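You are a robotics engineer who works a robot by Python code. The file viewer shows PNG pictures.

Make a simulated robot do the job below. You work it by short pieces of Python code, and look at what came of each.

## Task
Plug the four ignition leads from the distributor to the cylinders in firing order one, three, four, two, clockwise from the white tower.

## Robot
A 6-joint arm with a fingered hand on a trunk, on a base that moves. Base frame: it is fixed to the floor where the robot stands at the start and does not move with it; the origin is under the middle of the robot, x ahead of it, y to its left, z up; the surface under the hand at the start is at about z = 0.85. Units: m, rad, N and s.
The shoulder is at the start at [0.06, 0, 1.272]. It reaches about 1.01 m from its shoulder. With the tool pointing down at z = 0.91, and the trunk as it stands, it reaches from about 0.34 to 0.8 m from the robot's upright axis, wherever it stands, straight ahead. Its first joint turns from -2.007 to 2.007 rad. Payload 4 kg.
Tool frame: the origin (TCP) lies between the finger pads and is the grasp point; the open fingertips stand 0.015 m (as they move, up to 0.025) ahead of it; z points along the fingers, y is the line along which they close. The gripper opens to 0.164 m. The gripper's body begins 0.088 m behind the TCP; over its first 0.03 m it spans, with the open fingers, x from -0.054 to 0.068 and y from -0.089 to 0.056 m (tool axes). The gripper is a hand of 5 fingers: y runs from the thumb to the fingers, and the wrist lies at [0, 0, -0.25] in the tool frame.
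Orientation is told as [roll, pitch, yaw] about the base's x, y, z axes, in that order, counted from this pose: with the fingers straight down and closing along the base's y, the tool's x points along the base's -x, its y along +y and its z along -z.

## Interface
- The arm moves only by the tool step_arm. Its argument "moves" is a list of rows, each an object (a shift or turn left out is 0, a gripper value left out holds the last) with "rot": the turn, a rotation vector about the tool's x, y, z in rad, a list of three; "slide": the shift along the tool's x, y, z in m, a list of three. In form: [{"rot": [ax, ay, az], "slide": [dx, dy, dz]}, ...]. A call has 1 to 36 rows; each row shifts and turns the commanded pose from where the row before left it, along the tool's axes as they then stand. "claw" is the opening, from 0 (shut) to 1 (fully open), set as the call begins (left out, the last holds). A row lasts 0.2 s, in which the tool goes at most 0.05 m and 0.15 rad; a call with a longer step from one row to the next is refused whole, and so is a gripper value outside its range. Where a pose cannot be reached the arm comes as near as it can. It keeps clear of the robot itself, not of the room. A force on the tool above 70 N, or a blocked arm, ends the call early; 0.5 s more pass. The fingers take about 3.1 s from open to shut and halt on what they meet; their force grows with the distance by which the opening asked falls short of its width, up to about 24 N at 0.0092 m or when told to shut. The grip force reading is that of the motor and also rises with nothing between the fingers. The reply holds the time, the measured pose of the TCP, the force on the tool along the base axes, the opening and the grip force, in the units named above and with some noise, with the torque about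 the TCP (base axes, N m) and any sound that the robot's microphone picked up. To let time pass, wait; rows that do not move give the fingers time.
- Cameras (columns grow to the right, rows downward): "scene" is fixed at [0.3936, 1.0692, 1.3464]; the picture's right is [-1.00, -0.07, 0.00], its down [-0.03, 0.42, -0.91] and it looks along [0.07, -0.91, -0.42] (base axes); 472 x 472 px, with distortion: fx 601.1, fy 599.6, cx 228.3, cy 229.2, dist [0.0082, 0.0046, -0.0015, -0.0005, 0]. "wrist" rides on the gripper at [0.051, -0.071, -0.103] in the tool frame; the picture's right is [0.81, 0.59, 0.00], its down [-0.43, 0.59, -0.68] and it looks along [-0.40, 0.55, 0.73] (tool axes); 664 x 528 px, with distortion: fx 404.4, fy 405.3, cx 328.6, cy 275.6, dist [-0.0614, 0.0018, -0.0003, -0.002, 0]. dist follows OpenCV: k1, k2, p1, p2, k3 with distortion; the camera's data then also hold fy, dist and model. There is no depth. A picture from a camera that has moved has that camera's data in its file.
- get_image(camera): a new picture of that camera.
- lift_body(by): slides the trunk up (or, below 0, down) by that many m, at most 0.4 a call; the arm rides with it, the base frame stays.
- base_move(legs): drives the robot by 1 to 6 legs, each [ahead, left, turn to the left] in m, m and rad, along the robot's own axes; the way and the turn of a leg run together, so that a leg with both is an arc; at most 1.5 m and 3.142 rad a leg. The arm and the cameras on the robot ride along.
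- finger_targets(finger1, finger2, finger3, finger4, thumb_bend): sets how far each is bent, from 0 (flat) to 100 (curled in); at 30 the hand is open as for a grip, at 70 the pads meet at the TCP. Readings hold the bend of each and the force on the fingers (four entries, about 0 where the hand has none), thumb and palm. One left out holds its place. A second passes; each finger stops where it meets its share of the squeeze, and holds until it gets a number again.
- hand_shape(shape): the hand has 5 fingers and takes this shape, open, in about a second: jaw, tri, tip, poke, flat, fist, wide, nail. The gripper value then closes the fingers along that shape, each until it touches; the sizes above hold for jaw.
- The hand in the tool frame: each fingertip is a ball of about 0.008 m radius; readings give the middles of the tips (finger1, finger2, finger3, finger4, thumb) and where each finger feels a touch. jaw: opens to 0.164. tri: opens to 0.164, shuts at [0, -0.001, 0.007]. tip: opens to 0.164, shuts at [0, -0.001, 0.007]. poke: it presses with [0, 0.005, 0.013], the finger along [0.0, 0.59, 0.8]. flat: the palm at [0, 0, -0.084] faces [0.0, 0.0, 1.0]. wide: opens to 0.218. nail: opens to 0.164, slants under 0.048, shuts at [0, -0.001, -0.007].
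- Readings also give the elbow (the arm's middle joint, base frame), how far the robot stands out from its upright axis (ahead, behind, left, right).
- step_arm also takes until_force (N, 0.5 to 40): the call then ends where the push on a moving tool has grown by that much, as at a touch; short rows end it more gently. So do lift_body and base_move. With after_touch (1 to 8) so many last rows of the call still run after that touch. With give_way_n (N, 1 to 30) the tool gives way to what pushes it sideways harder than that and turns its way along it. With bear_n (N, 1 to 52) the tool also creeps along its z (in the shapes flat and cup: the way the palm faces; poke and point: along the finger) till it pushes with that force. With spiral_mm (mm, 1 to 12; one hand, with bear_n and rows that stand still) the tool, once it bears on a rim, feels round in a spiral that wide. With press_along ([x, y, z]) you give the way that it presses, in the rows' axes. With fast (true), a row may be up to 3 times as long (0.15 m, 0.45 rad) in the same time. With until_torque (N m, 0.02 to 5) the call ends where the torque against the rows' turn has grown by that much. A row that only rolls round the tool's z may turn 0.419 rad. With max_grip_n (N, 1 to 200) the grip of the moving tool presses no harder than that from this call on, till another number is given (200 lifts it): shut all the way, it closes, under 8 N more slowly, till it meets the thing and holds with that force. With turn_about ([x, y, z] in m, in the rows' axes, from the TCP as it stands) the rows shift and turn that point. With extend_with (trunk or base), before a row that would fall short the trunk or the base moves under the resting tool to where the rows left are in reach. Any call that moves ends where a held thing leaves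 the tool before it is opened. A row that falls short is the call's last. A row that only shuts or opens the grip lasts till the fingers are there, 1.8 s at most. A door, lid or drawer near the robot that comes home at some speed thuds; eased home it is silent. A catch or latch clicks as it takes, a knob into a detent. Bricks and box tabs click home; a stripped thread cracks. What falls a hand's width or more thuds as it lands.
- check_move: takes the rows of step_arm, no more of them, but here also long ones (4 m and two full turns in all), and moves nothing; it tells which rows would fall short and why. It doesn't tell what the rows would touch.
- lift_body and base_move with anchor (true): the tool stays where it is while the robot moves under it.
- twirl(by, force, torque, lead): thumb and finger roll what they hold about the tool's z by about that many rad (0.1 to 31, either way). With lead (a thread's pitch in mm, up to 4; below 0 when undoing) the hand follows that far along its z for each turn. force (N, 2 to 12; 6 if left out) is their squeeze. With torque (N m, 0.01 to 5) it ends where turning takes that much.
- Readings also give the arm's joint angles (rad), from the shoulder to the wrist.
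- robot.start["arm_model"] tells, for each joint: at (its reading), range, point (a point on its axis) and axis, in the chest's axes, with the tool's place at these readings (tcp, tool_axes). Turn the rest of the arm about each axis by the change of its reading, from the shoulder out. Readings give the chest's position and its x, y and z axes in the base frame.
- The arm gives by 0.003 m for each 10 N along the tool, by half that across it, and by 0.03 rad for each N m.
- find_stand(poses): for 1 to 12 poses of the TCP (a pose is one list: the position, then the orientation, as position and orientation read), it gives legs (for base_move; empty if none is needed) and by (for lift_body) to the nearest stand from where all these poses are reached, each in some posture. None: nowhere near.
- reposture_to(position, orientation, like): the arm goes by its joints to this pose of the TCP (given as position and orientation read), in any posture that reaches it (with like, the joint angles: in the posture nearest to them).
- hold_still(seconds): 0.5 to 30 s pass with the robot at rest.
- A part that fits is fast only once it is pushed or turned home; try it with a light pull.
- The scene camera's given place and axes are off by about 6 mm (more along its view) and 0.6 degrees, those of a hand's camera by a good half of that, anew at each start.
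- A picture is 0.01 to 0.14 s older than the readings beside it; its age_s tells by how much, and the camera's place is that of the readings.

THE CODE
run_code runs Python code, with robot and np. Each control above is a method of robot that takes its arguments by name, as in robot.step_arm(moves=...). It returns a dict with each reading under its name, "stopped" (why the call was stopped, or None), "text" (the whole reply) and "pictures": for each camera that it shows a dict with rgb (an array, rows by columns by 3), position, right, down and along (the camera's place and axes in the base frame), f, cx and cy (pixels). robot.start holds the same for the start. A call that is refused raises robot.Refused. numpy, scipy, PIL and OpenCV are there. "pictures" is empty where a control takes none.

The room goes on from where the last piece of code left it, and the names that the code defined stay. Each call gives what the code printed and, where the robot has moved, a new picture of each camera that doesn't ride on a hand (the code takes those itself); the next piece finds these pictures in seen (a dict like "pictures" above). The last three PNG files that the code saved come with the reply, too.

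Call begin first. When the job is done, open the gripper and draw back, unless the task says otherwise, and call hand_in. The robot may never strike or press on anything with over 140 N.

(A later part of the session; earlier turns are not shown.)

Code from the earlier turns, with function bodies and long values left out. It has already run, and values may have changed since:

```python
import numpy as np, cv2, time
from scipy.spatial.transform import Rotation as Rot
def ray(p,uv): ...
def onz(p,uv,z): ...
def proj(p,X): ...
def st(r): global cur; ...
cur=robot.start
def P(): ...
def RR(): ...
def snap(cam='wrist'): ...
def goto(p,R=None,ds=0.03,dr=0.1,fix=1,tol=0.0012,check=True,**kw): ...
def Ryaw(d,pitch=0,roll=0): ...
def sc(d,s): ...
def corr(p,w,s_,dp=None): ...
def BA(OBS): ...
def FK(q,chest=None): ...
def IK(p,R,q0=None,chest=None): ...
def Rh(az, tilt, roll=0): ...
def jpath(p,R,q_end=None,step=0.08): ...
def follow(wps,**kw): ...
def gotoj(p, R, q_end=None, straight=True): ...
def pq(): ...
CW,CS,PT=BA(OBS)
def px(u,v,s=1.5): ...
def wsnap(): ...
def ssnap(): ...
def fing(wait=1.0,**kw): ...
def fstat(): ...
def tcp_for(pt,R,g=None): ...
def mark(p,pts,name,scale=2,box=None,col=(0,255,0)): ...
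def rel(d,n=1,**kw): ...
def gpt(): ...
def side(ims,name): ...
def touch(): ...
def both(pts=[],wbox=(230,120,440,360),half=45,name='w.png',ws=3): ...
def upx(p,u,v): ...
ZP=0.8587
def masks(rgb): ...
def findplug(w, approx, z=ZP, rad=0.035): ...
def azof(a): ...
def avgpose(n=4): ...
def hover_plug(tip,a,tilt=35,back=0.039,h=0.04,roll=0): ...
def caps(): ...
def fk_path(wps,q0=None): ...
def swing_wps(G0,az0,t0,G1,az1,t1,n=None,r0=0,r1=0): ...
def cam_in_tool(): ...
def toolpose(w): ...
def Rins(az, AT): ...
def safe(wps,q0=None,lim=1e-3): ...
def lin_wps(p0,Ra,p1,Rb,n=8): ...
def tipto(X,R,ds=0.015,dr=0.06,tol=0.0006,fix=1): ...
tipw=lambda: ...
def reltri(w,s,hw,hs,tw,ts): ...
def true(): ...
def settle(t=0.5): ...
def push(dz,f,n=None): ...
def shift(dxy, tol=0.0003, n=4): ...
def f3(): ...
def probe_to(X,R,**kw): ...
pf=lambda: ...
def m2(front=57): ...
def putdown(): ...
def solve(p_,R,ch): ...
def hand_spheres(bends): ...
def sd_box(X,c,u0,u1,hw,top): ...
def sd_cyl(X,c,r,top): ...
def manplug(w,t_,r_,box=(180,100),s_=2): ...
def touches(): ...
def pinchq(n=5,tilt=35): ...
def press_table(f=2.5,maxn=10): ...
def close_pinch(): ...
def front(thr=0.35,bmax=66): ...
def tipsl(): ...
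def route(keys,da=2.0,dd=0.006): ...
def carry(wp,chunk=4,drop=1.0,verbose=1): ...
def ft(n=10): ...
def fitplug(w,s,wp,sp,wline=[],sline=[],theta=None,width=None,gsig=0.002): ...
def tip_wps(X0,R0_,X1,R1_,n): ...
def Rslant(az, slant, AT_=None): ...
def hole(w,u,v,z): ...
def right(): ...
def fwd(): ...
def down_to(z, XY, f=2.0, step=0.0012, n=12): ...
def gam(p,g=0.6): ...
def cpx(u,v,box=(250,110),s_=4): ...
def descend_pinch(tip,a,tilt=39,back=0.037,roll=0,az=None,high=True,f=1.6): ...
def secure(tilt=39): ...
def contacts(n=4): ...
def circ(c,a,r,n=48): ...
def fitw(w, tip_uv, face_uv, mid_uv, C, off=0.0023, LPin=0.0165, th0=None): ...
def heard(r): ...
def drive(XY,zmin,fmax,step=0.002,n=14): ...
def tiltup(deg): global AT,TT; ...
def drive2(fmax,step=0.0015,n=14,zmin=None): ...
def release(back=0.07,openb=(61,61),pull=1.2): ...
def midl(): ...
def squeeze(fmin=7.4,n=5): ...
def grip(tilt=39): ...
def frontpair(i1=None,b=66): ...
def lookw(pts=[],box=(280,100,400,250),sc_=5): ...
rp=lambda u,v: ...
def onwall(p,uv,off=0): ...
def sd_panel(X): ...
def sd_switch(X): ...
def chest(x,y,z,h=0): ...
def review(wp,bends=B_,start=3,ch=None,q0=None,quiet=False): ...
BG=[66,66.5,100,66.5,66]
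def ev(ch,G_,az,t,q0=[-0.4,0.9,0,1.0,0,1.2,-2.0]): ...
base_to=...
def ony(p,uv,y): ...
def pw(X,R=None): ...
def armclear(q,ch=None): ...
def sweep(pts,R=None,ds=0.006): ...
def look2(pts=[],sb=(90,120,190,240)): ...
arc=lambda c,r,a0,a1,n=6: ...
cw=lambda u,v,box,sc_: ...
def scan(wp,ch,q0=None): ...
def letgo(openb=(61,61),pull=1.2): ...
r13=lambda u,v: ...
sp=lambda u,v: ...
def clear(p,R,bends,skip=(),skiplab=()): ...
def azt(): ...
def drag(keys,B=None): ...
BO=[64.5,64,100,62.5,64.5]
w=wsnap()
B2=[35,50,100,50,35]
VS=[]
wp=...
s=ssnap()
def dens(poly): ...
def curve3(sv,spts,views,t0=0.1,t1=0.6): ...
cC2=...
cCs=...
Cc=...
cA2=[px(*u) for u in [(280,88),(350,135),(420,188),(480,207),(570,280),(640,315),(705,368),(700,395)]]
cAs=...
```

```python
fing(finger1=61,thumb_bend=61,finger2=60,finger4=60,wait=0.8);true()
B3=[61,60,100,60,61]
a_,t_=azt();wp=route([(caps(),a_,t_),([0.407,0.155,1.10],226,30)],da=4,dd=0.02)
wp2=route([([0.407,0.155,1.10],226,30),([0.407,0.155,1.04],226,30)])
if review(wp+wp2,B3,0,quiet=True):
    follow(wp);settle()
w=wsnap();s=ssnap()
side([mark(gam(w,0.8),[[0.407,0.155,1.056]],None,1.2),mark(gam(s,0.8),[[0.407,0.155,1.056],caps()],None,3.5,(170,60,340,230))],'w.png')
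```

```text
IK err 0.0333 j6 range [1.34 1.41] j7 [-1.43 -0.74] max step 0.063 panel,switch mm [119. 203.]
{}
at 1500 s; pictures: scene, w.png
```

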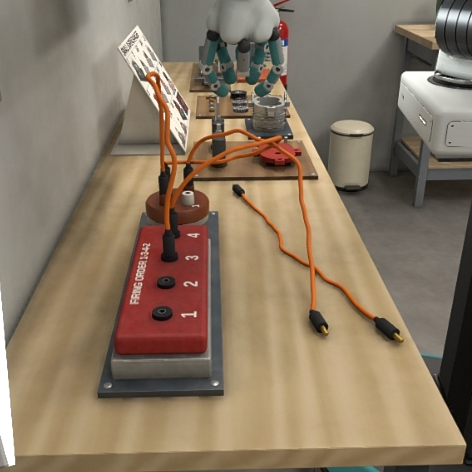

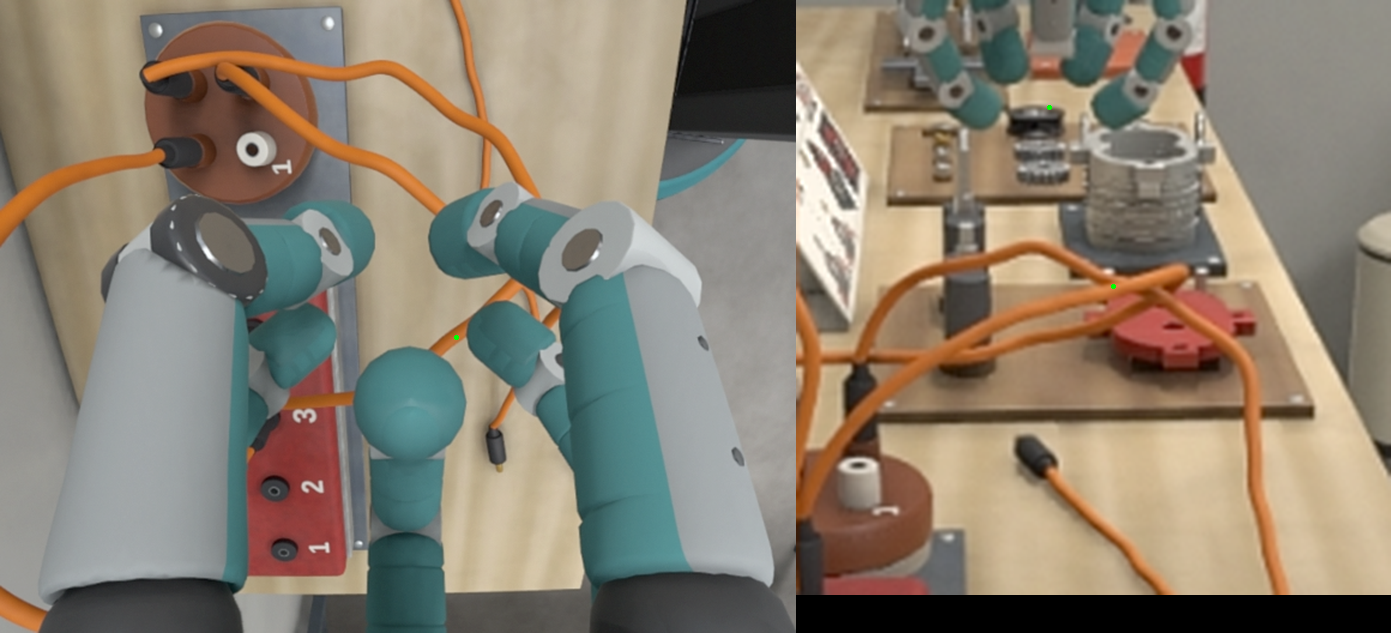

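```python
r=st(robot.lift_body(by=0.14,anchor=True));print(r['stopped'])
base_to(-0.05,0.16,anchor=True);settle();print(cur['chest position'],P());pq()
a_,t_=azt();wp=route([(caps(),a_,t_),([0.407,0.155,1.10],228,24)],da=4,dd=0.02)
wp2=route([([0.407,0.155,1.10],228,24),([0.407,0.155,1.04],228,24)])
if review(wp+wp2,B3,0,quiet=True):
    follow(wp);settle()
w=wsnap();s=ssnap()
side([mark(gam(w,0.8),[[0.407,0.155,1.056]],None,1.2),mark(gam(s,0.8),[[0.407,0.155,1.056],caps()],None,3.5,(170,60,340,230))],'w.png')
```

```text
None
None [-0.0471, 0.1533, -0.002] 1508.2
[-0.0469, 0.1561, 1.3396] [0.4396 0.1088 1.1401]
q [-0.094, 0.293, 0.0, 2.173, -0.525, 0.749, -1.791]
IK err 0.0 j6 range [0.77 1.  ] j7 [-1.71 -1.05] max step 0.066 panel,switch mm [116. 210.]
{}
at 1512 s; pictures: scene, w.png
```

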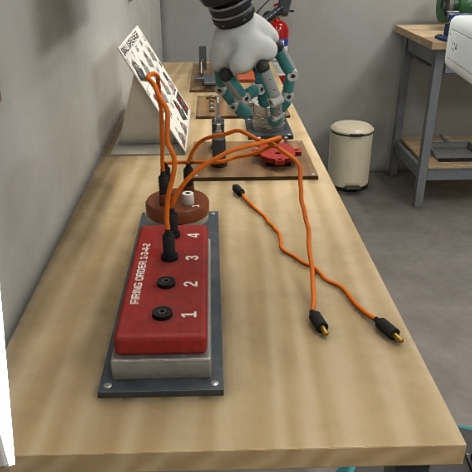

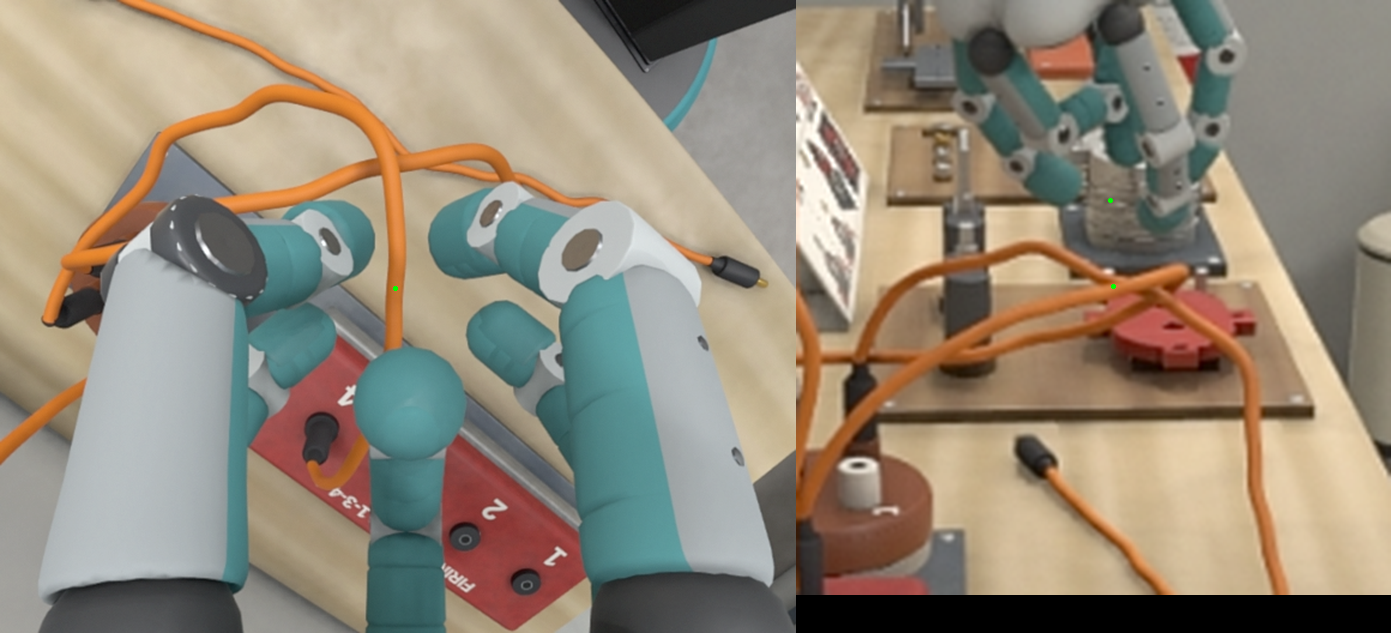

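```python
follow(route([(caps(),228,24),([0.407,0.155,1.040],228,24)]),until_force=3);settle()
fing(finger2=66,finger4=66,wait=0.5);fing(finger2=70,finger4=70,wait=0.5);true();fstat()
i0=mark(gam(wsnap(),0.8),[],None,0.8)
BH=[61,70,100,70,61]
arcp=lambda e,r=0.163,y=0.155:[0.557-r*np.cos(np.radians(e)),y,0.975+r*np.sin(np.radians(e))]
drag([(arcp(35),235,20),(arcp(50),245,15),(arcp(65),255,12)])
w=wsnap();s=ssnap()
side([i0,mark(gam(w,0.8),[],None,0.8),mark(gam(s,0.8),[],None,2.5,(120,30,340,260))],'w.png')
```

```text
bend [61.0, 70.0, 100.0, 70.0, 61.0] ff [0.1, 0.0, 0.0, 0.0, 0.0, 0.1] tips(s,l,z)mm [[21.0, 14.8, 6.6], [-3.1, 8.5, 6.1], [21.5, 0.9, -46.8], [-2.1, -8.2, 6.3], [20.6, -14.6, 5.0]]
IK err 0.0 j6 range [0.86 0.89] j7 [-1.19 -1.07] max step 0.026 panel,switch mm [158. 213.]
{}
[-0.2, 0.12, -0.05] [0.4241 0.1524 1.0691]
IK err 0.0 j6 range [0.84 0.85] j7 [-1.42 -1.22] max step 0.036 panel,switch mm [134. 223.]
{}
[0.03, 0.1, 0.09] [0.4509 0.1549 1.099 ]
IK err 0.0 j6 range [0.84 0.85] j7 [-1.66 -1.45] max step 0.031 panel,switch mm [ 93. 203.]
{}
[-0.13, -0.05, 0.09] [0.4878 0.1521 1.1243]
at 1526 s; pictures: scene, w.png
```

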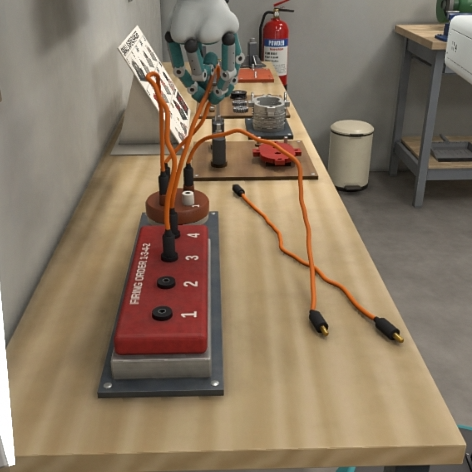

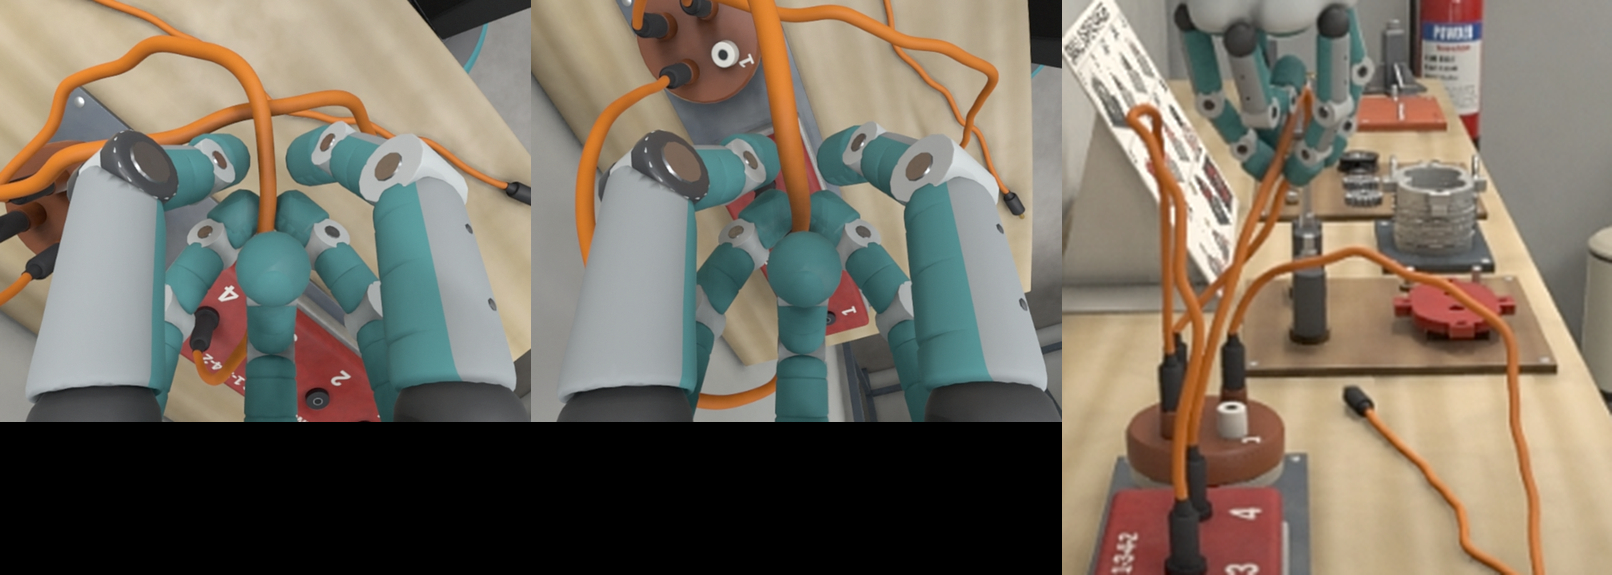

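```python
drag([(arcp(82),258,20),(arcp(98),260,24),(arcp(112),262,24)])
s0=ssnap()
fing(finger2=59,finger4=59,wait=1.0);true()
w=wsnap();s=ssnap()
side([mark(gam(w,0.8),[],None,0.8),mark(gam(s0,0.8),[],None,2.5,(90,10,290,260)),mark(gam(s,0.8),[],None,2.5,(90,10,290,260))],'w.png')
```

```text
IK err 0.0 j6 range [0.86 1.01] j7 [-1.66 -1.6 ] max step 0.023 panel,switch mm [ 65. 156.]
{}
[-0.02, 0.38, 0.31] [0.533  0.1547 1.1367]
IK err 0.0 j6 range [1.02 1.1 ] j7 [-1.62 -1.6 ] max step 0.025 panel,switch mm [ 60. 113.]
{}
[-0.09, 0.22, -0.22] [0.581  0.1536 1.1391]
IK err 0.0 j6 range [1.11 1.13] j7 [-1.68 -1.63] max step 0.022 panel,switch mm [61. 83.]
{}
[0.26, 0.21, 0.07] [0.6167 0.1534 1.1249]
at 1537 s; pictures: scene, w.png
```

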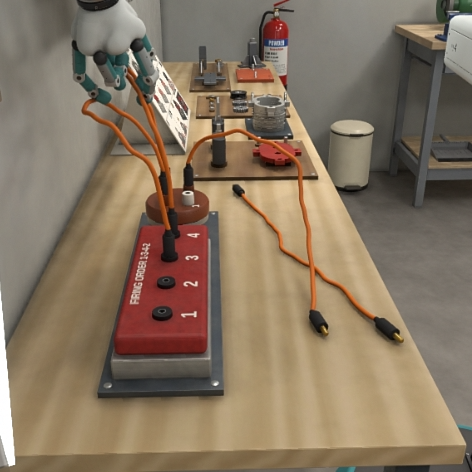

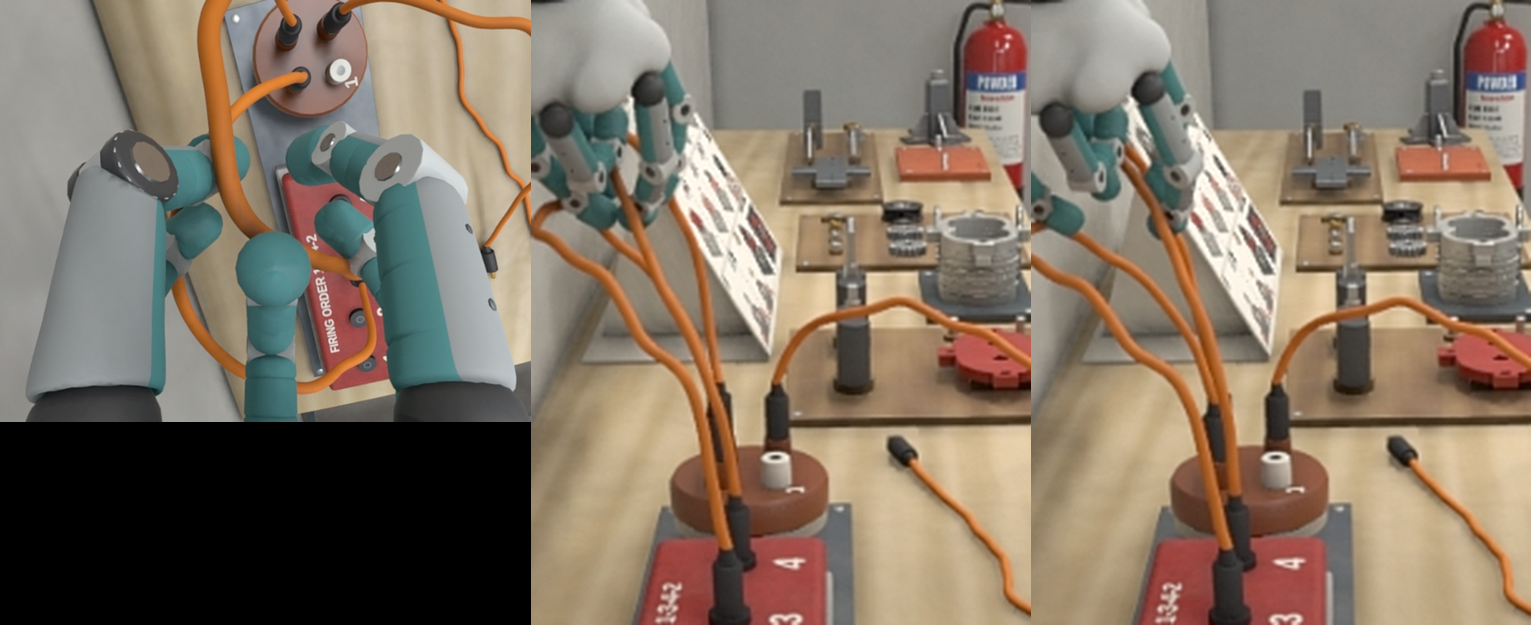

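```python
fing(finger1=48,thumb_bend=48,finger2=55,finger4=55,wait=1.0);true()
i0=mark(gam(wsnap(),0.8),[],None,0.8)
BH=[48,55,100,55,48]
drag([([0.622,0.19,1.17],262,24),([0.61,0.22,1.215],262,24)])
w=wsnap();s=ssnap()
side([i0,mark(gam(w,0.8),[],None,0.8),mark(gam(s,0.8),[],None,2.5,(50,0,290,260))],'w.png')
```

```text
IK err 0.0 j6 range [1.14 1.23] j7 [-1.67 -1.66] max step 0.011 panel,switch mm [72. 64.]
{}
[0.14, -0.05, 0.5] [0.6211 0.1966 1.1673]
IK err 0.0 j6 range [1.24 1.32] j7 [-1.67 -1.66] max step 0.009 panel,switch mm [106.  59.]
{}
[0.1, -0.16, 0.03] [0.6106 0.2269 1.2107]
at 1547 s; pictures: scene, w.png
```

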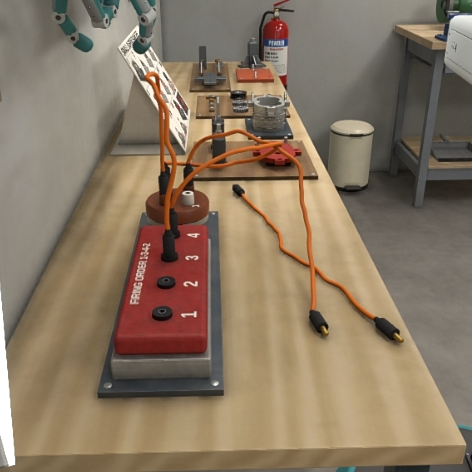

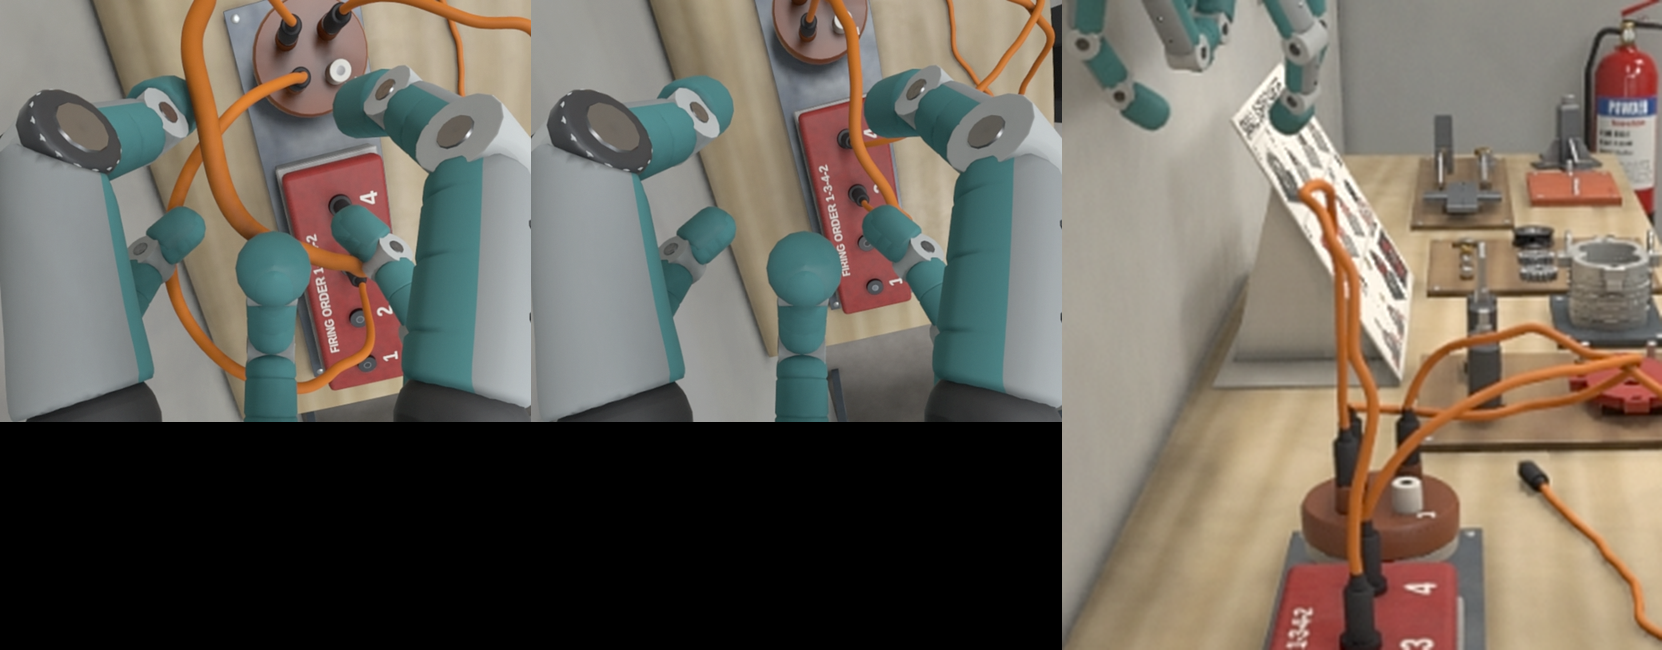

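```python
tipA=np.array([0.3057,0.3847,ZP]);aA=tipA-np.array([0.3195,0.3347,ZP]);aA/=np.linalg.norm(aA);GA=tipA-aA*0.04;print(GA,azof(aA))
keys=[(GA+[0,0,0.1],105,39),(GA,105,39),(GA+[0.03,0.01,0.04],110,0),([0.42,0.38,0.95],118,-40),(PT['c2']+[0,0,0.05],120,-46),(PT['c2']+[0,0,0.024],120,-42)]
kw=[(tcp_for(G_,Rh(a_,t_)),Rh(a_,t_)) for G_,a_,t_ in keys]
def scan(wp,ch,q0=None):
    q=np.array(cur['joint angles'] if q0 is None else q0,float);o=[]
    for p_,R_ in wp:
        q,e=IK(np.array(p_),R_,q,ch);o.append([e*1000,q[5],q[3],armclear(q,ch)[0]*1000,q[6],q[1]])
    return np.array(o)
for st_ in [(-0.047,0.156,1.34),(-0.047,0.25,1.2),(-0.1,0.25,1.2),(-0.1,0.25,1.3),(-0.1,0.16,1.25),(-0.12,0.3,1.25)]:
    o=scan(kw,chest(*st_),[0,0.3,0,2.0,0.5,1.0,0.5]);print(st_,'e',np.round(o[:,0]).tolist(),'j6',np.round(o[:,1],2).tolist(),'j4',np.round(o[:,2],2).tolist(),'j2',np.round(o[:,5],2).tolist(),'j7',np.round(o[:,4],1).tolist())
for p_,R_ in kw: print(clear(p_,R_,BG,skip=('c2',))[:3])
```

```text
[0.3163 0.3461 0.8587] 105.4295050484489
(-0.047, 0.156, 1.34) e [0.0, 0.0, 0.0, 0.0, 0.0, 0.0] j6 [0.7, 0.67, 0.16, 0.89, 1.02, 0.95] j4 [2.28, 2.1, 2.14, 1.79, 1.54, 1.54] j2 [0.79, 1.09, 0.84, 0.98, 1.06, 1.09] j7 [-0.5, -0.7, 1.1, 2.1, 1.9, 1.9]
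(-0.047, 0.25, 1.2) e [0.0, 0.0, 0.0, 0.0, 0.0, 0.0] j6 [0.91, 0.76, 0.39, 0.91, 1.0, 0.93] j4 [2.39, 2.32, 2.39, 2.13, 1.88, 1.88] j2 [0.35, 0.66, 0.37, 0.53, 0.65, 0.68] j7 [-0.2, -0.4, 0.9, 1.9, 1.8, 1.7]
(-0.1, 0.25, 1.2) e [0.0, 0.0, 0.0, 0.0, 0.0, 0.0] j6 [0.95, 0.81, 0.46, 0.92, 1.02, 0.95] j4 [2.24, 2.17, 2.23, 2.0, 1.72, 1.71] j2 [0.43, 0.71, 0.45, 0.6, 0.73, 0.76] j7 [-0.1, -0.3, 0.9, 1.8, 1.7, 1.6]
(-0.1, 0.25, 1.3) e [0.0, 0.0, 0.0, 0.0, 0.0, 0.0] j6 [0.81, 0.73, 0.25, 0.82, 0.95, 0.87] j4 [2.17, 2.03, 2.16, 1.92, 1.65, 1.63] j2 [0.71, 1.0, 0.73, 0.85, 0.95, 0.98] j7 [-0.3, -0.5, 0.9, 2.0, 1.8, 1.8]
(-0.1, 0.16, 1.25) e [0.0, 0.0, 0.0, 0.0, 0.0, 0.0] j6 [0.81, 0.73, 0.41, 0.99, 1.1, 1.03] j4 [2.22, 2.11, 2.1, 1.76, 1.48, 1.48] j2 [0.57, 0.85, 0.63, 0.82, 0.94, 0.96] j7 [-0.1, -0.4, 1.1, 1.9, 1.7, 1.7]
(-0.12, 0.3, 1.25) e [0.0, 0.0, 0.0, 0.0, 0.0, 0.0] j6 [0.94, 0.82, 0.36, 0.81, 0.92, 0.85] j4 [2.12, 2.02, 2.18, 2.0, 1.71, 1.7] j2 [0.61, 0.88, 0.6, 0.71, 0.83, 0.86] j7 [-0.2, -0.3, 0.7, 1.9, 1.7, 1.7]
[(99.1, 'table', 'f4.tip'), (110.9, 'cover', 'f2.1'), (140.4, 'plate', 'f2.2')]
[(-0.9, 'table', 'f4.tip'), (77.6, 'plate', 'f2.1'), (90.4, 'cover', 'f2.1')]
[(39.4, 'table', 'f1.tip'), (67.5, 'cover', 'f2.1'), (82.6, 'plate', 'f2.2')]
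[(32.7, 'cover', 'f2.tip'), (71.4, 'plate', 'f1.tip'), (72.8, 'c1', 'f2.1')]
[(29.8, 'cover', 'f1.tip'), (31.8, 'c1', 'f1.1'), (52.7, 'plugc3', 'f4.tip')]
[(5.0, 'cover', 'f1.tip'), (10.6, 'c1', 'f1.1'), (50.2, 'plugc3', 'f4.tip')]
at 1547 s; pictures: none, as the robot has not moved
```

```python
BH=[48,55,100,55,48]
wp=route([(caps(),262,24),([0.56,0.33,1.225],255,20),([0.42,0.36,1.2],220,5),([0.40,0.37,1.12],170,5)],da=4,dd=0.02)
if review(wp,BH,0,quiet=True):
    follow(wp);settle()
    base_to(-0.10,0.21,anchor=True);r=st(robot.lift_body(by=-0.14,anchor=True));settle();print(cur['chest position'],P());pq()
    fing(finger1=57,thumb_bend=57,finger2=61,finger4=61,wait=0.8);true()
    wp=route([(caps(),170,5),(GA+[0.01,0.02,0.14],105,15),(GA+[0,0,0.045],105,39)],da=4,dd=0.015)
    if review(wp,[57,61,100,61,57],0): follow(wp,until_force=None) if False else follow(wp);settle()
w=wsnap();s=ssnap();side([mark(w,[],None,2,(180,100,490,400)),mark(gam(s,0.8),[],None,2.4,(200,110,440,360))],'w.png')
```

```text
IK err 0.0 j6 range [0.79 1.38] j7 [-1.62 -0.03] max step 0.073 panel,switch mm [150.  61.]
{}
None [-0.1044, 0.2113, -0.004] 1556.1
[-0.1031, 0.2146, 1.2023] [0.3954 0.3748 1.1267]
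q [-0.33, 0.209, 0.0, 1.869, 0.04, 1.134, -0.141]
[[-0.32  0.23  1.87  0.06  1.13 -0.09]
 [-0.31  0.23  1.94  0.12  1.06  0.13]
 [-0.28  0.23  2.03  0.19  0.98  0.32]
 [-0.26  0.22  2.13  0.28  0.86  0.48]
 [-0.24  0.22  2.25  0.4   0.73  0.61]
 [-0.07  0.4   2.25  0.77  0.75  0.11]]
IK err 0.0 j6 range [0.72 1.13] j7 [-0.18  0.61] max step 0.13 panel,switch mm [254. 261.]
{}
at 1567 s; pictures: scene, w.png
```

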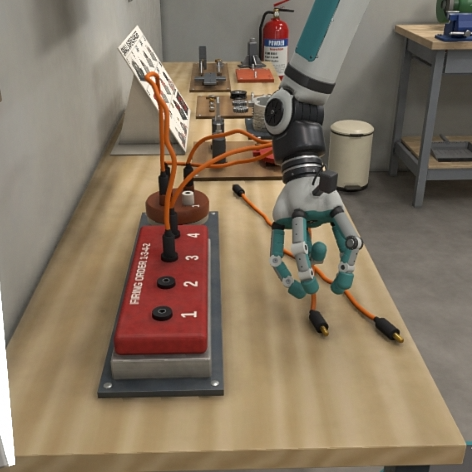

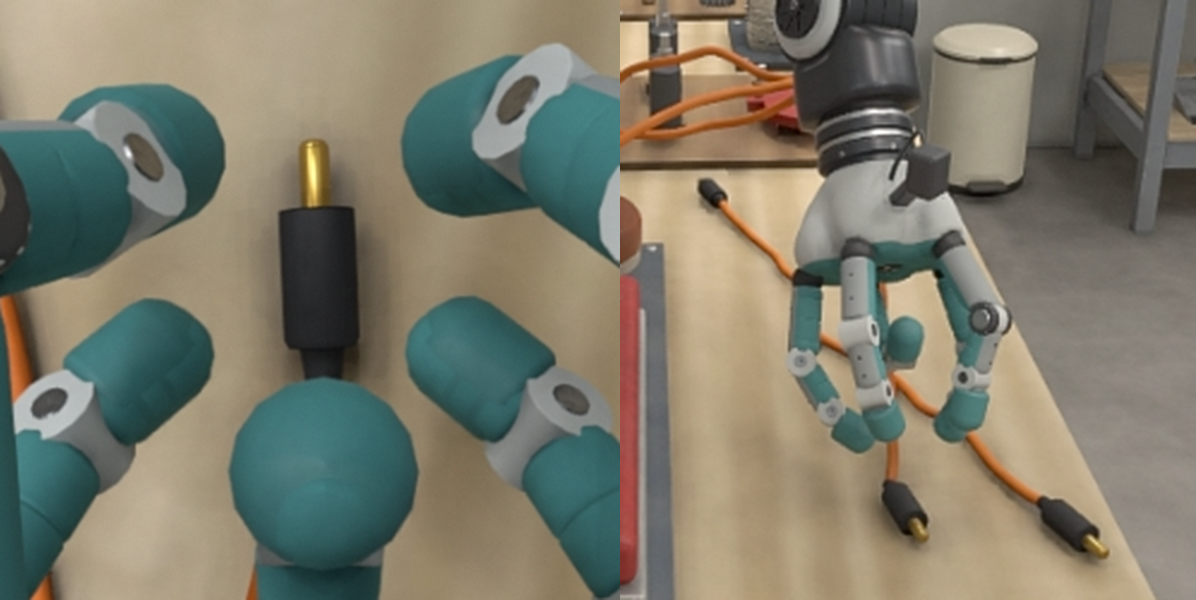

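```python
tip,a=manplug(w,(314,140),(322,348))
R=Rh(azof(a),39);G_=tip-a*0.04
goto(tcp_for(G_+[0,0,0.012],R),R,ds=0.01,fix=0,until_force=5);settle()
w=wsnap();mark(w,[tip],'w.png',2,(180,100,490,400));print(cur['mean force'],cur['finger forces'])
```

```text
[0.309  0.3875 0.8587] 107.16167461136747 len 0.04869895867841483
[0.32, -0.13, -0.01] [0.0, 0.1, 0.0, 0.2, 0.0, 0.1]
at 1569 s; pictures: scene, w.png
```

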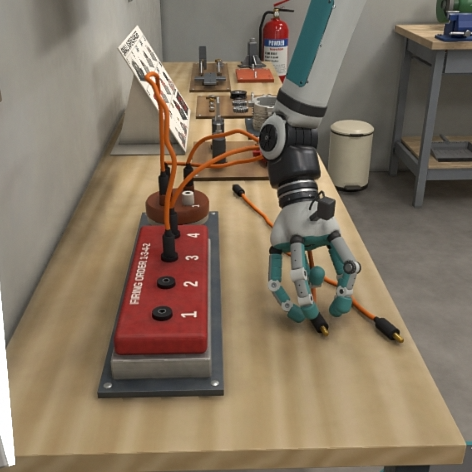

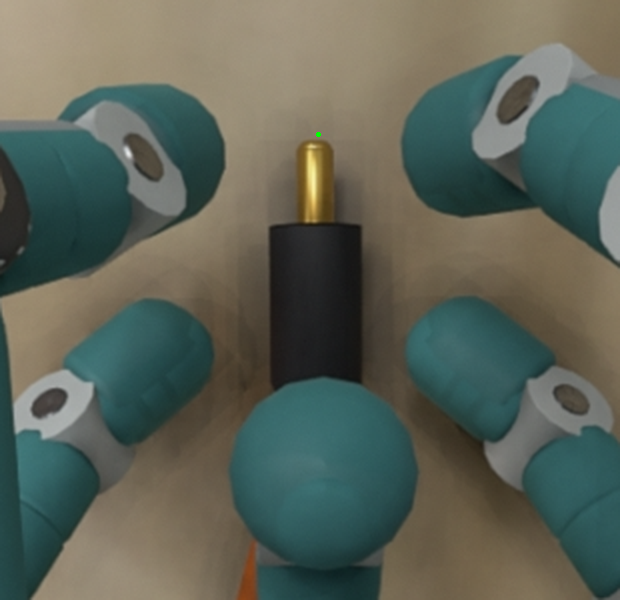

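```python
tip,a=manplug(w,(315,140),(317,385))
descend_pinch(tip,a,back=0.0405,high=False)
ff=cur['finger forces'];print(ff)
i0=mark(wsnap(),[],None,2.5,(230,120,440,360))
if min(ff[1],ff[3])>1.3:
    i1=grip();side([i0,i1],'w.png')
else: i0.save('w.png')
```

```text
[0.3087 0.3862 0.8587] 107.60047795807141 len 0.04699900349821882
xy err [-1.  -0.5]
xy err [-0.8  0.3]
press [0.3217 0.3467 0.8592] [0.0, 2.6, 0.1, 2.4, 0.0, 0.0] [-0.44, 1.19, 3.61]
[0.0, 2.6, 0.1, 2.4, 0.0, 0.0]
bend [56.0, 67.0, 100.0, 67.0, 56.0] ff [0.0, 4.0, 0.0, 4.5, 0.0, 0.0] tips(s,l,z)mm [[31.3, 21.9, 6.9], [-3.6, 14.1, 5.9], [21.5, 0.9, -46.8], [-4.2, -14.5, 5.6], [29.5, -22.0, 7.0]]
['finger2', 'finger4'] 68.0 68.0 7.5 7.5 [[-1.7, 14.3, 4.8], [-3.3, -14.6, 5.9]]
['finger2', 'finger4'] 68.0 68.0 8.6 8.6 [[-1.8, 14.3, 5.0], [-1.3, -14.1, 4.6]]
contact down f2,f4, sep, z2,z4 (mm) [ 4.5  5.4 16.5  4.8  4.9] [0.1, 8.6, 0.0, 8.7, 0.0, 0.0]
at 1585 s; pictures: scene, w.png
```

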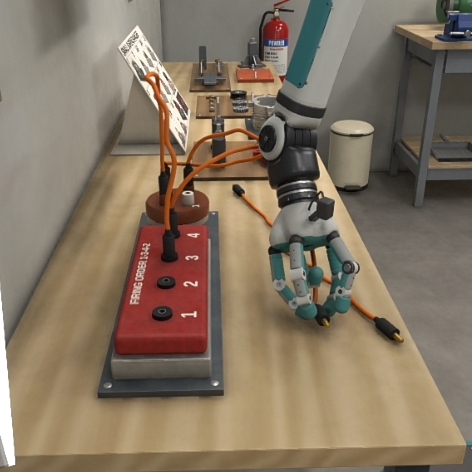

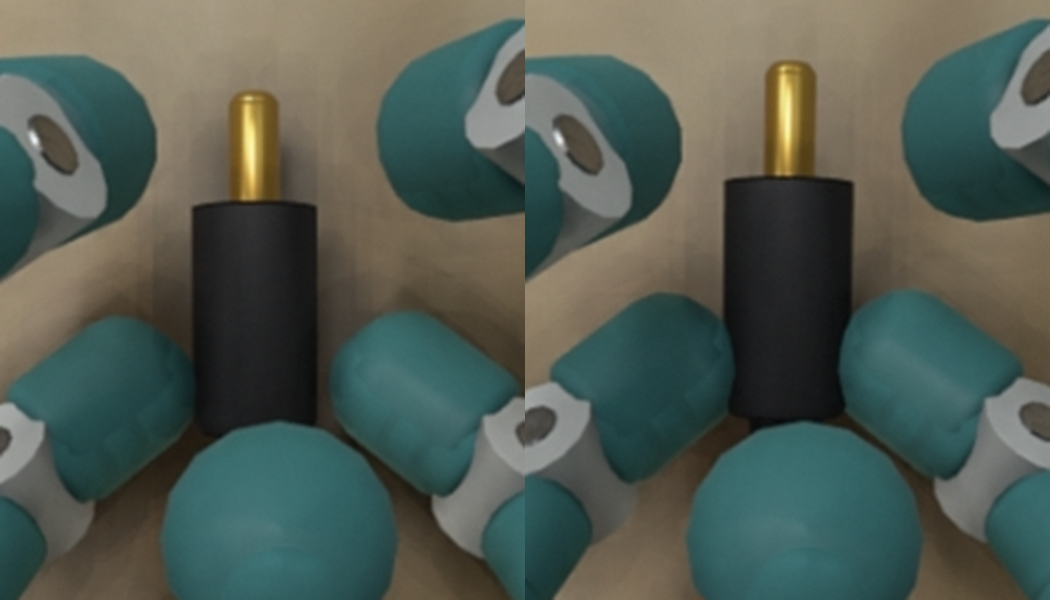

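```python
frontpair(i1)
a_,t_=azt()
keys=[(caps(),a_,t_),([0.33,0.36,0.895],110,15),([0.36,0.385,0.915],114,-15),([0.42,0.39,0.955],118,-42)]
wp=route(keys)
if review(wp,BG): ok=carry(wp,verbose=2)
print(cur['mean force'],cur['torque'],cur['chest position'])
w=wsnap();s=ssnap()
side([mark(gam(w,0.8),[],None,1.0),mark(gam(s,0.8),[],None,2.4,(130,70,400,340))],'w.png')
```

```text
bend [66.0, 68.0, 100.0, 68.0, 65.0] ff [1.2, 8.7, 0.0, 8.6, 1.1, 0.1] tips(s,l,z)mm [[13.4, 10.6, 5.7], [-2.7, 14.2, 5.2], [21.5, 0.9, -46.8], [-2.4, -13.9, 5.6], [13.7, -9.9, 6.5]]
bend [65.0, 68.0, 100.0, 68.0, 66.0] ff [0.1, 8.2, 0.0, 7.3, 1.8, 0.0] tips(s,l,z)mm [[14.8, 9.5, 6.9], [-2.7, 14.2, 5.2], [21.5, 0.9, -46.8], [-3.4, -14.0, 5.9], [12.2, -10.3, 6.2]]
F [-0.1233 -0.01   -0.4133] T [0.0133 0.0033 0.0033] sdT [0.0125 0.0047 0.0125]
contacts s,l,z [[10.9, 5.6, 10.8], [-2.7, 8.1, 5.3], [nan, nan, nan], [-3.2, -8.2, 5.0], [9.4, -4.4, 9.9]]
[[ 0.02  0.67  2.16  0.93  0.8  -0.22]
 [-0.13  0.54  2.21  0.72  0.6   0.1 ]
 [-0.31  0.47  2.2   0.28  0.49  0.64]
 [-0.48  0.48  2.14 -0.26  0.54  1.25]
 [-0.62  0.54  2.04 -0.61  0.73  1.62]
 [-0.7   0.64  1.92 -0.83  0.95  1.79]]
IK err 0.0 j6 range [0.49 1.01] j7 [-0.22  1.82] max step 0.081 panel,switch mm [257. 292.]
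{'table': (18.3, 'f4.tip')}
0 [0.323 0.353 0.881] [0.4, 8.2, 0.0, 7.3, 1.8] z [5.3, 5.3] sep 28.2 l 0.1
8 [0.329 0.362 0.895] [0.3, 8.1, 0.0, 7.3, 1.7] z [5.0, 5.4] sep 28.2 l 0.1
16 [0.343 0.374 0.904] [0.3, 8.1, 0.0, 7.1, 1.7] z [4.8, 5.2] sep 28.2 l 0.1
24 [0.358 0.386 0.915] [0.1, 8.1, 0.0, 7.2, 1.5] z [5.0, 5.2] sep 28.2 l 0.1
32 [0.389 0.39  0.935] [0.2, 8.2, 0.0, 7.3, 1.5] z [5.1, 5.9] sep 28.2 l 0.1
40 [0.42  0.394 0.954] [0.4, 8.2, 0.0, 7.3, 1.7] z [5.1, 4.8] sep 28.2 l 0.1
[0.04, 0.23, -0.75] [-0.01, 0.02, 0.0] [-0.1017, 0.2156, 1.2023]
at 1606 s; pictures: scene, w.png
```

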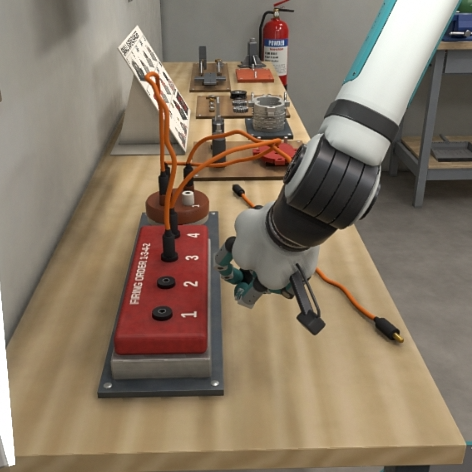

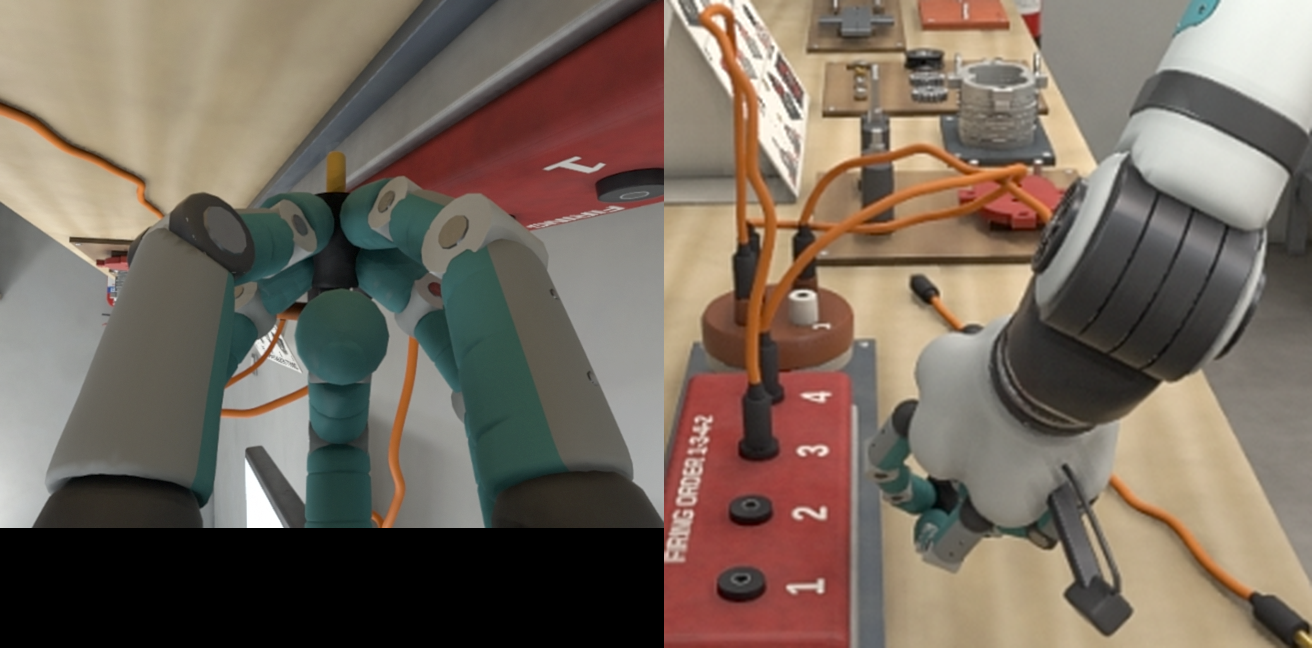

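```python
H=PT['c2'].copy();H[2]=0.9266
wp=route([(caps(),118,-42),([0.47,0.385,0.978],120,-46),(H+[-0.012,0.002,0.052],120,-46)])
if review(wp,BG,quiet=True): ok=carry(wp,verbose=2)
w,s=both([H,tipw()],wbox=(270,60,400,280),ws=3.27)
```

```text
IK err 0.0 j6 range [1.02 1.07] j7 [1.67 1.81] max step 0.015 panel,switch mm [399. 199.]
{}
0 [0.438 0.392 0.966] [0.3, 8.1, 0.0, 7.3, 1.4] z [5.1, 5.3] sep 28.7 l -0.2
8 [0.479 0.385 0.978] [0.3, 8.2, 0.0, 7.3, 1.6] z [4.9, 4.9] sep 28.7 l -0.2
16 [0.514 0.375 0.979] [0.2, 8.2, 0.1, 7.2, 1.6] z [4.7, 5.1] sep 28.7 l -0.2
at 1612 s; pictures: scene, w.png
```

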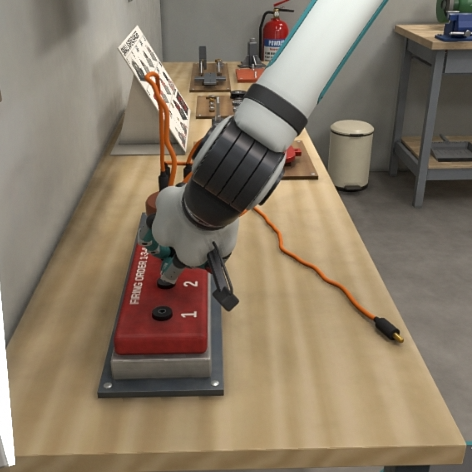

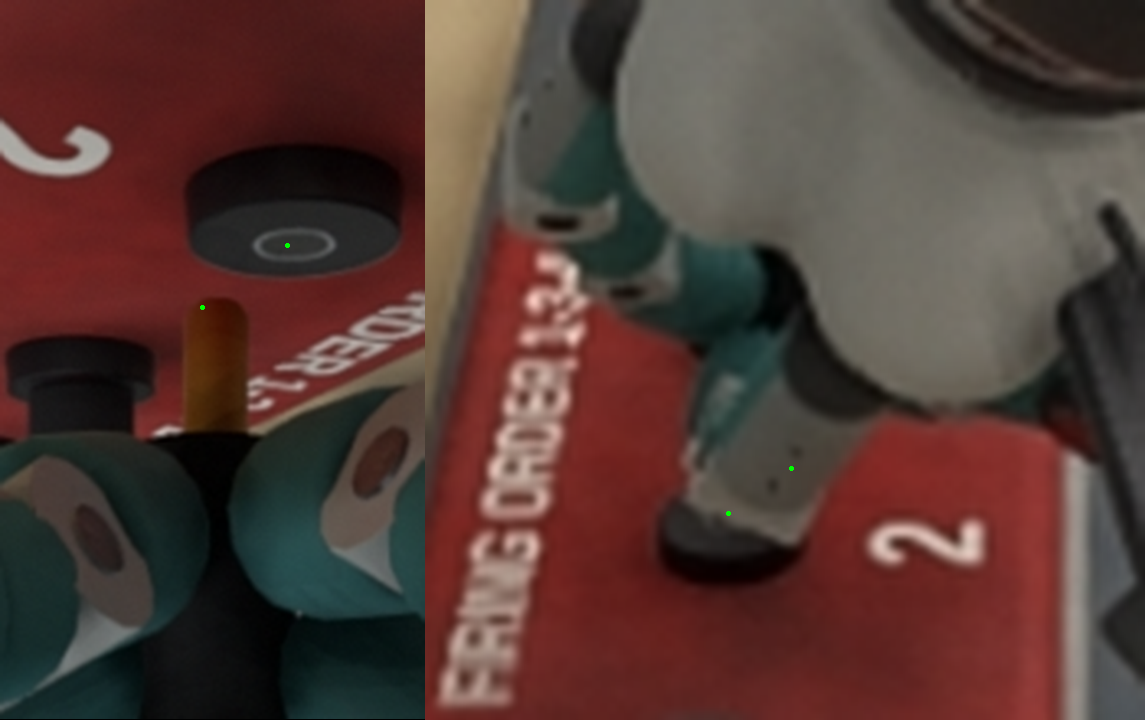

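```python
C=contacts();TT,AT=fitw(w,(216,297),(215,433),(213,700),C)
o_,d_=ray(w,upx(w,294,244));Hw=o_+d_*((H-o_)@d_);print('hole by wrist',np.round((Hw-H)*1000,1),right(),fwd())
R=Rins(120,AT);print(np.degrees(np.linalg.norm(Rot.from_matrix(R@RR().T).as_rotvec())))
H2=np.r_[Hw[:2],H[2]]+fwd()*0.001
wp=tip_wps(tipw(),RR(),H2+[0,0,0.005],R,6)
if review(wp,BG,0,quiet=True): carry(wp,verbose=0)
shift(H2);print(np.round((tipw()-H2)*1000,1),RR()@AT)
w=lookw([H2,tipw()],box=(280,100,390,220),sc_=6)
```

```text
tip(s,l,z)mm [25.2  1.3 36.1] theta,phi [44.5  0.7] pinch from tip 42.0 res [ 0. -0.  0. -0.  0. -0.]
hole by wrist [ 0.6  0.5 -0.1] [0.8683 0.4961 0.    ] [ 0.4968 -0.8679  0.    ]
0.9406728008612336
IK err 0.0 j6 range [1.06 1.07] j7 [1.63 1.66] max step 0.007 panel,switch mm [397. 189.]
{'c2': (22.2, 'f1.tip')}
[-0.1  0.1  5.9] [-0.0066  0.0009 -1.    ]
at 1620 s; pictures: scene, w.png
```

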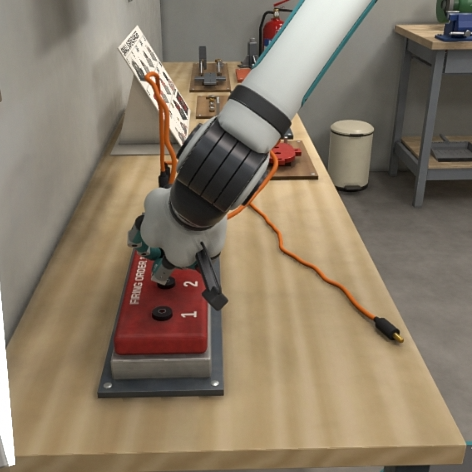

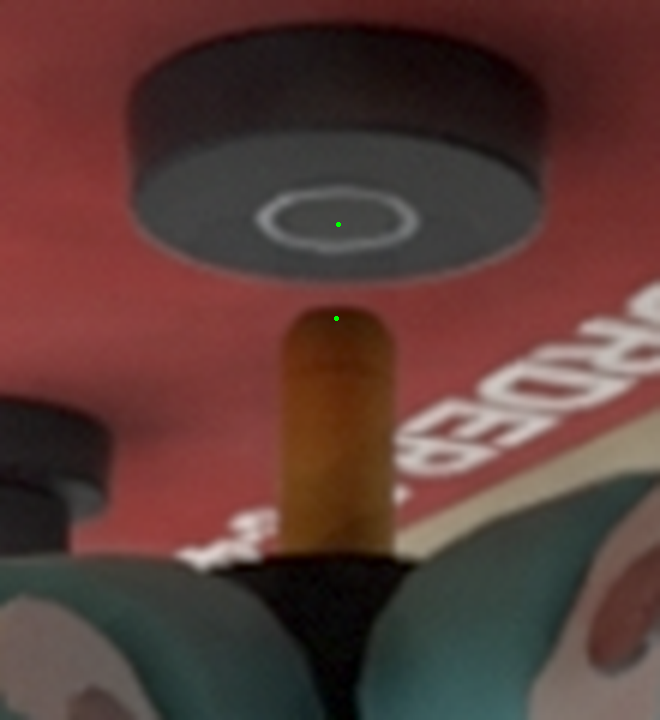

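```python
zh=0.9266
X0=H2.copy()
down_to(zh-0.005,X0,f=1.5)
w=lookw([],box=(280,100,390,240),sc_=5)
```

```text
depth -4.7 xy [0.7 0. ] F [-0.22, -0.23, -0.54] [0.2, 8.2, 0.1, 7.2, 1.7] []
depth -2.6 xy [ 1.8 -0.8] F [0.07, 0.47, -0.22] [0.2, 8.2, 0.0, 7.3, 1.6] []
depth -3.4 xy [-1.3 -0.2] F [0.57, -0.18, -0.82] [0.1, 8.2, 0.0, 7.2, 1.6] []
depth -0.2 xy [-0.6  1.4] F [-0.47, 0.36, -0.82] [0.2, 8.1, 0.0, 7.2, 1.6] []
depth -0.6 xy [-1.4 -0.8] F [-0.6, -0.08, -0.74] [0.2, 8.3, 0.0, 7.2, 1.6] []
depth 0.9 xy [0.5 0. ] F [-0.31, -0.01, -0.23] [0.2, 8.2, 0.0, 7.2, 1.6] []
depth 3.7 xy [-0.1 -0.3] F [-0.42, 0.2, 0.15] [0.2, 8.2, 0.0, 7.3, 1.7] []
depth 3.2 xy [-0.3 -0.6] F [-0.23, 0.27, 0.34] [0.2, 8.3, 0.1, 7.3, 1.8] []
depth 5.0 xy [ 1.1 -0.8] F [-0.59, 0.2, 2.09] [0.3, 8.5, 0.0, 7.6, 1.8] []
at 1629 s; pictures: scene, w.png
```

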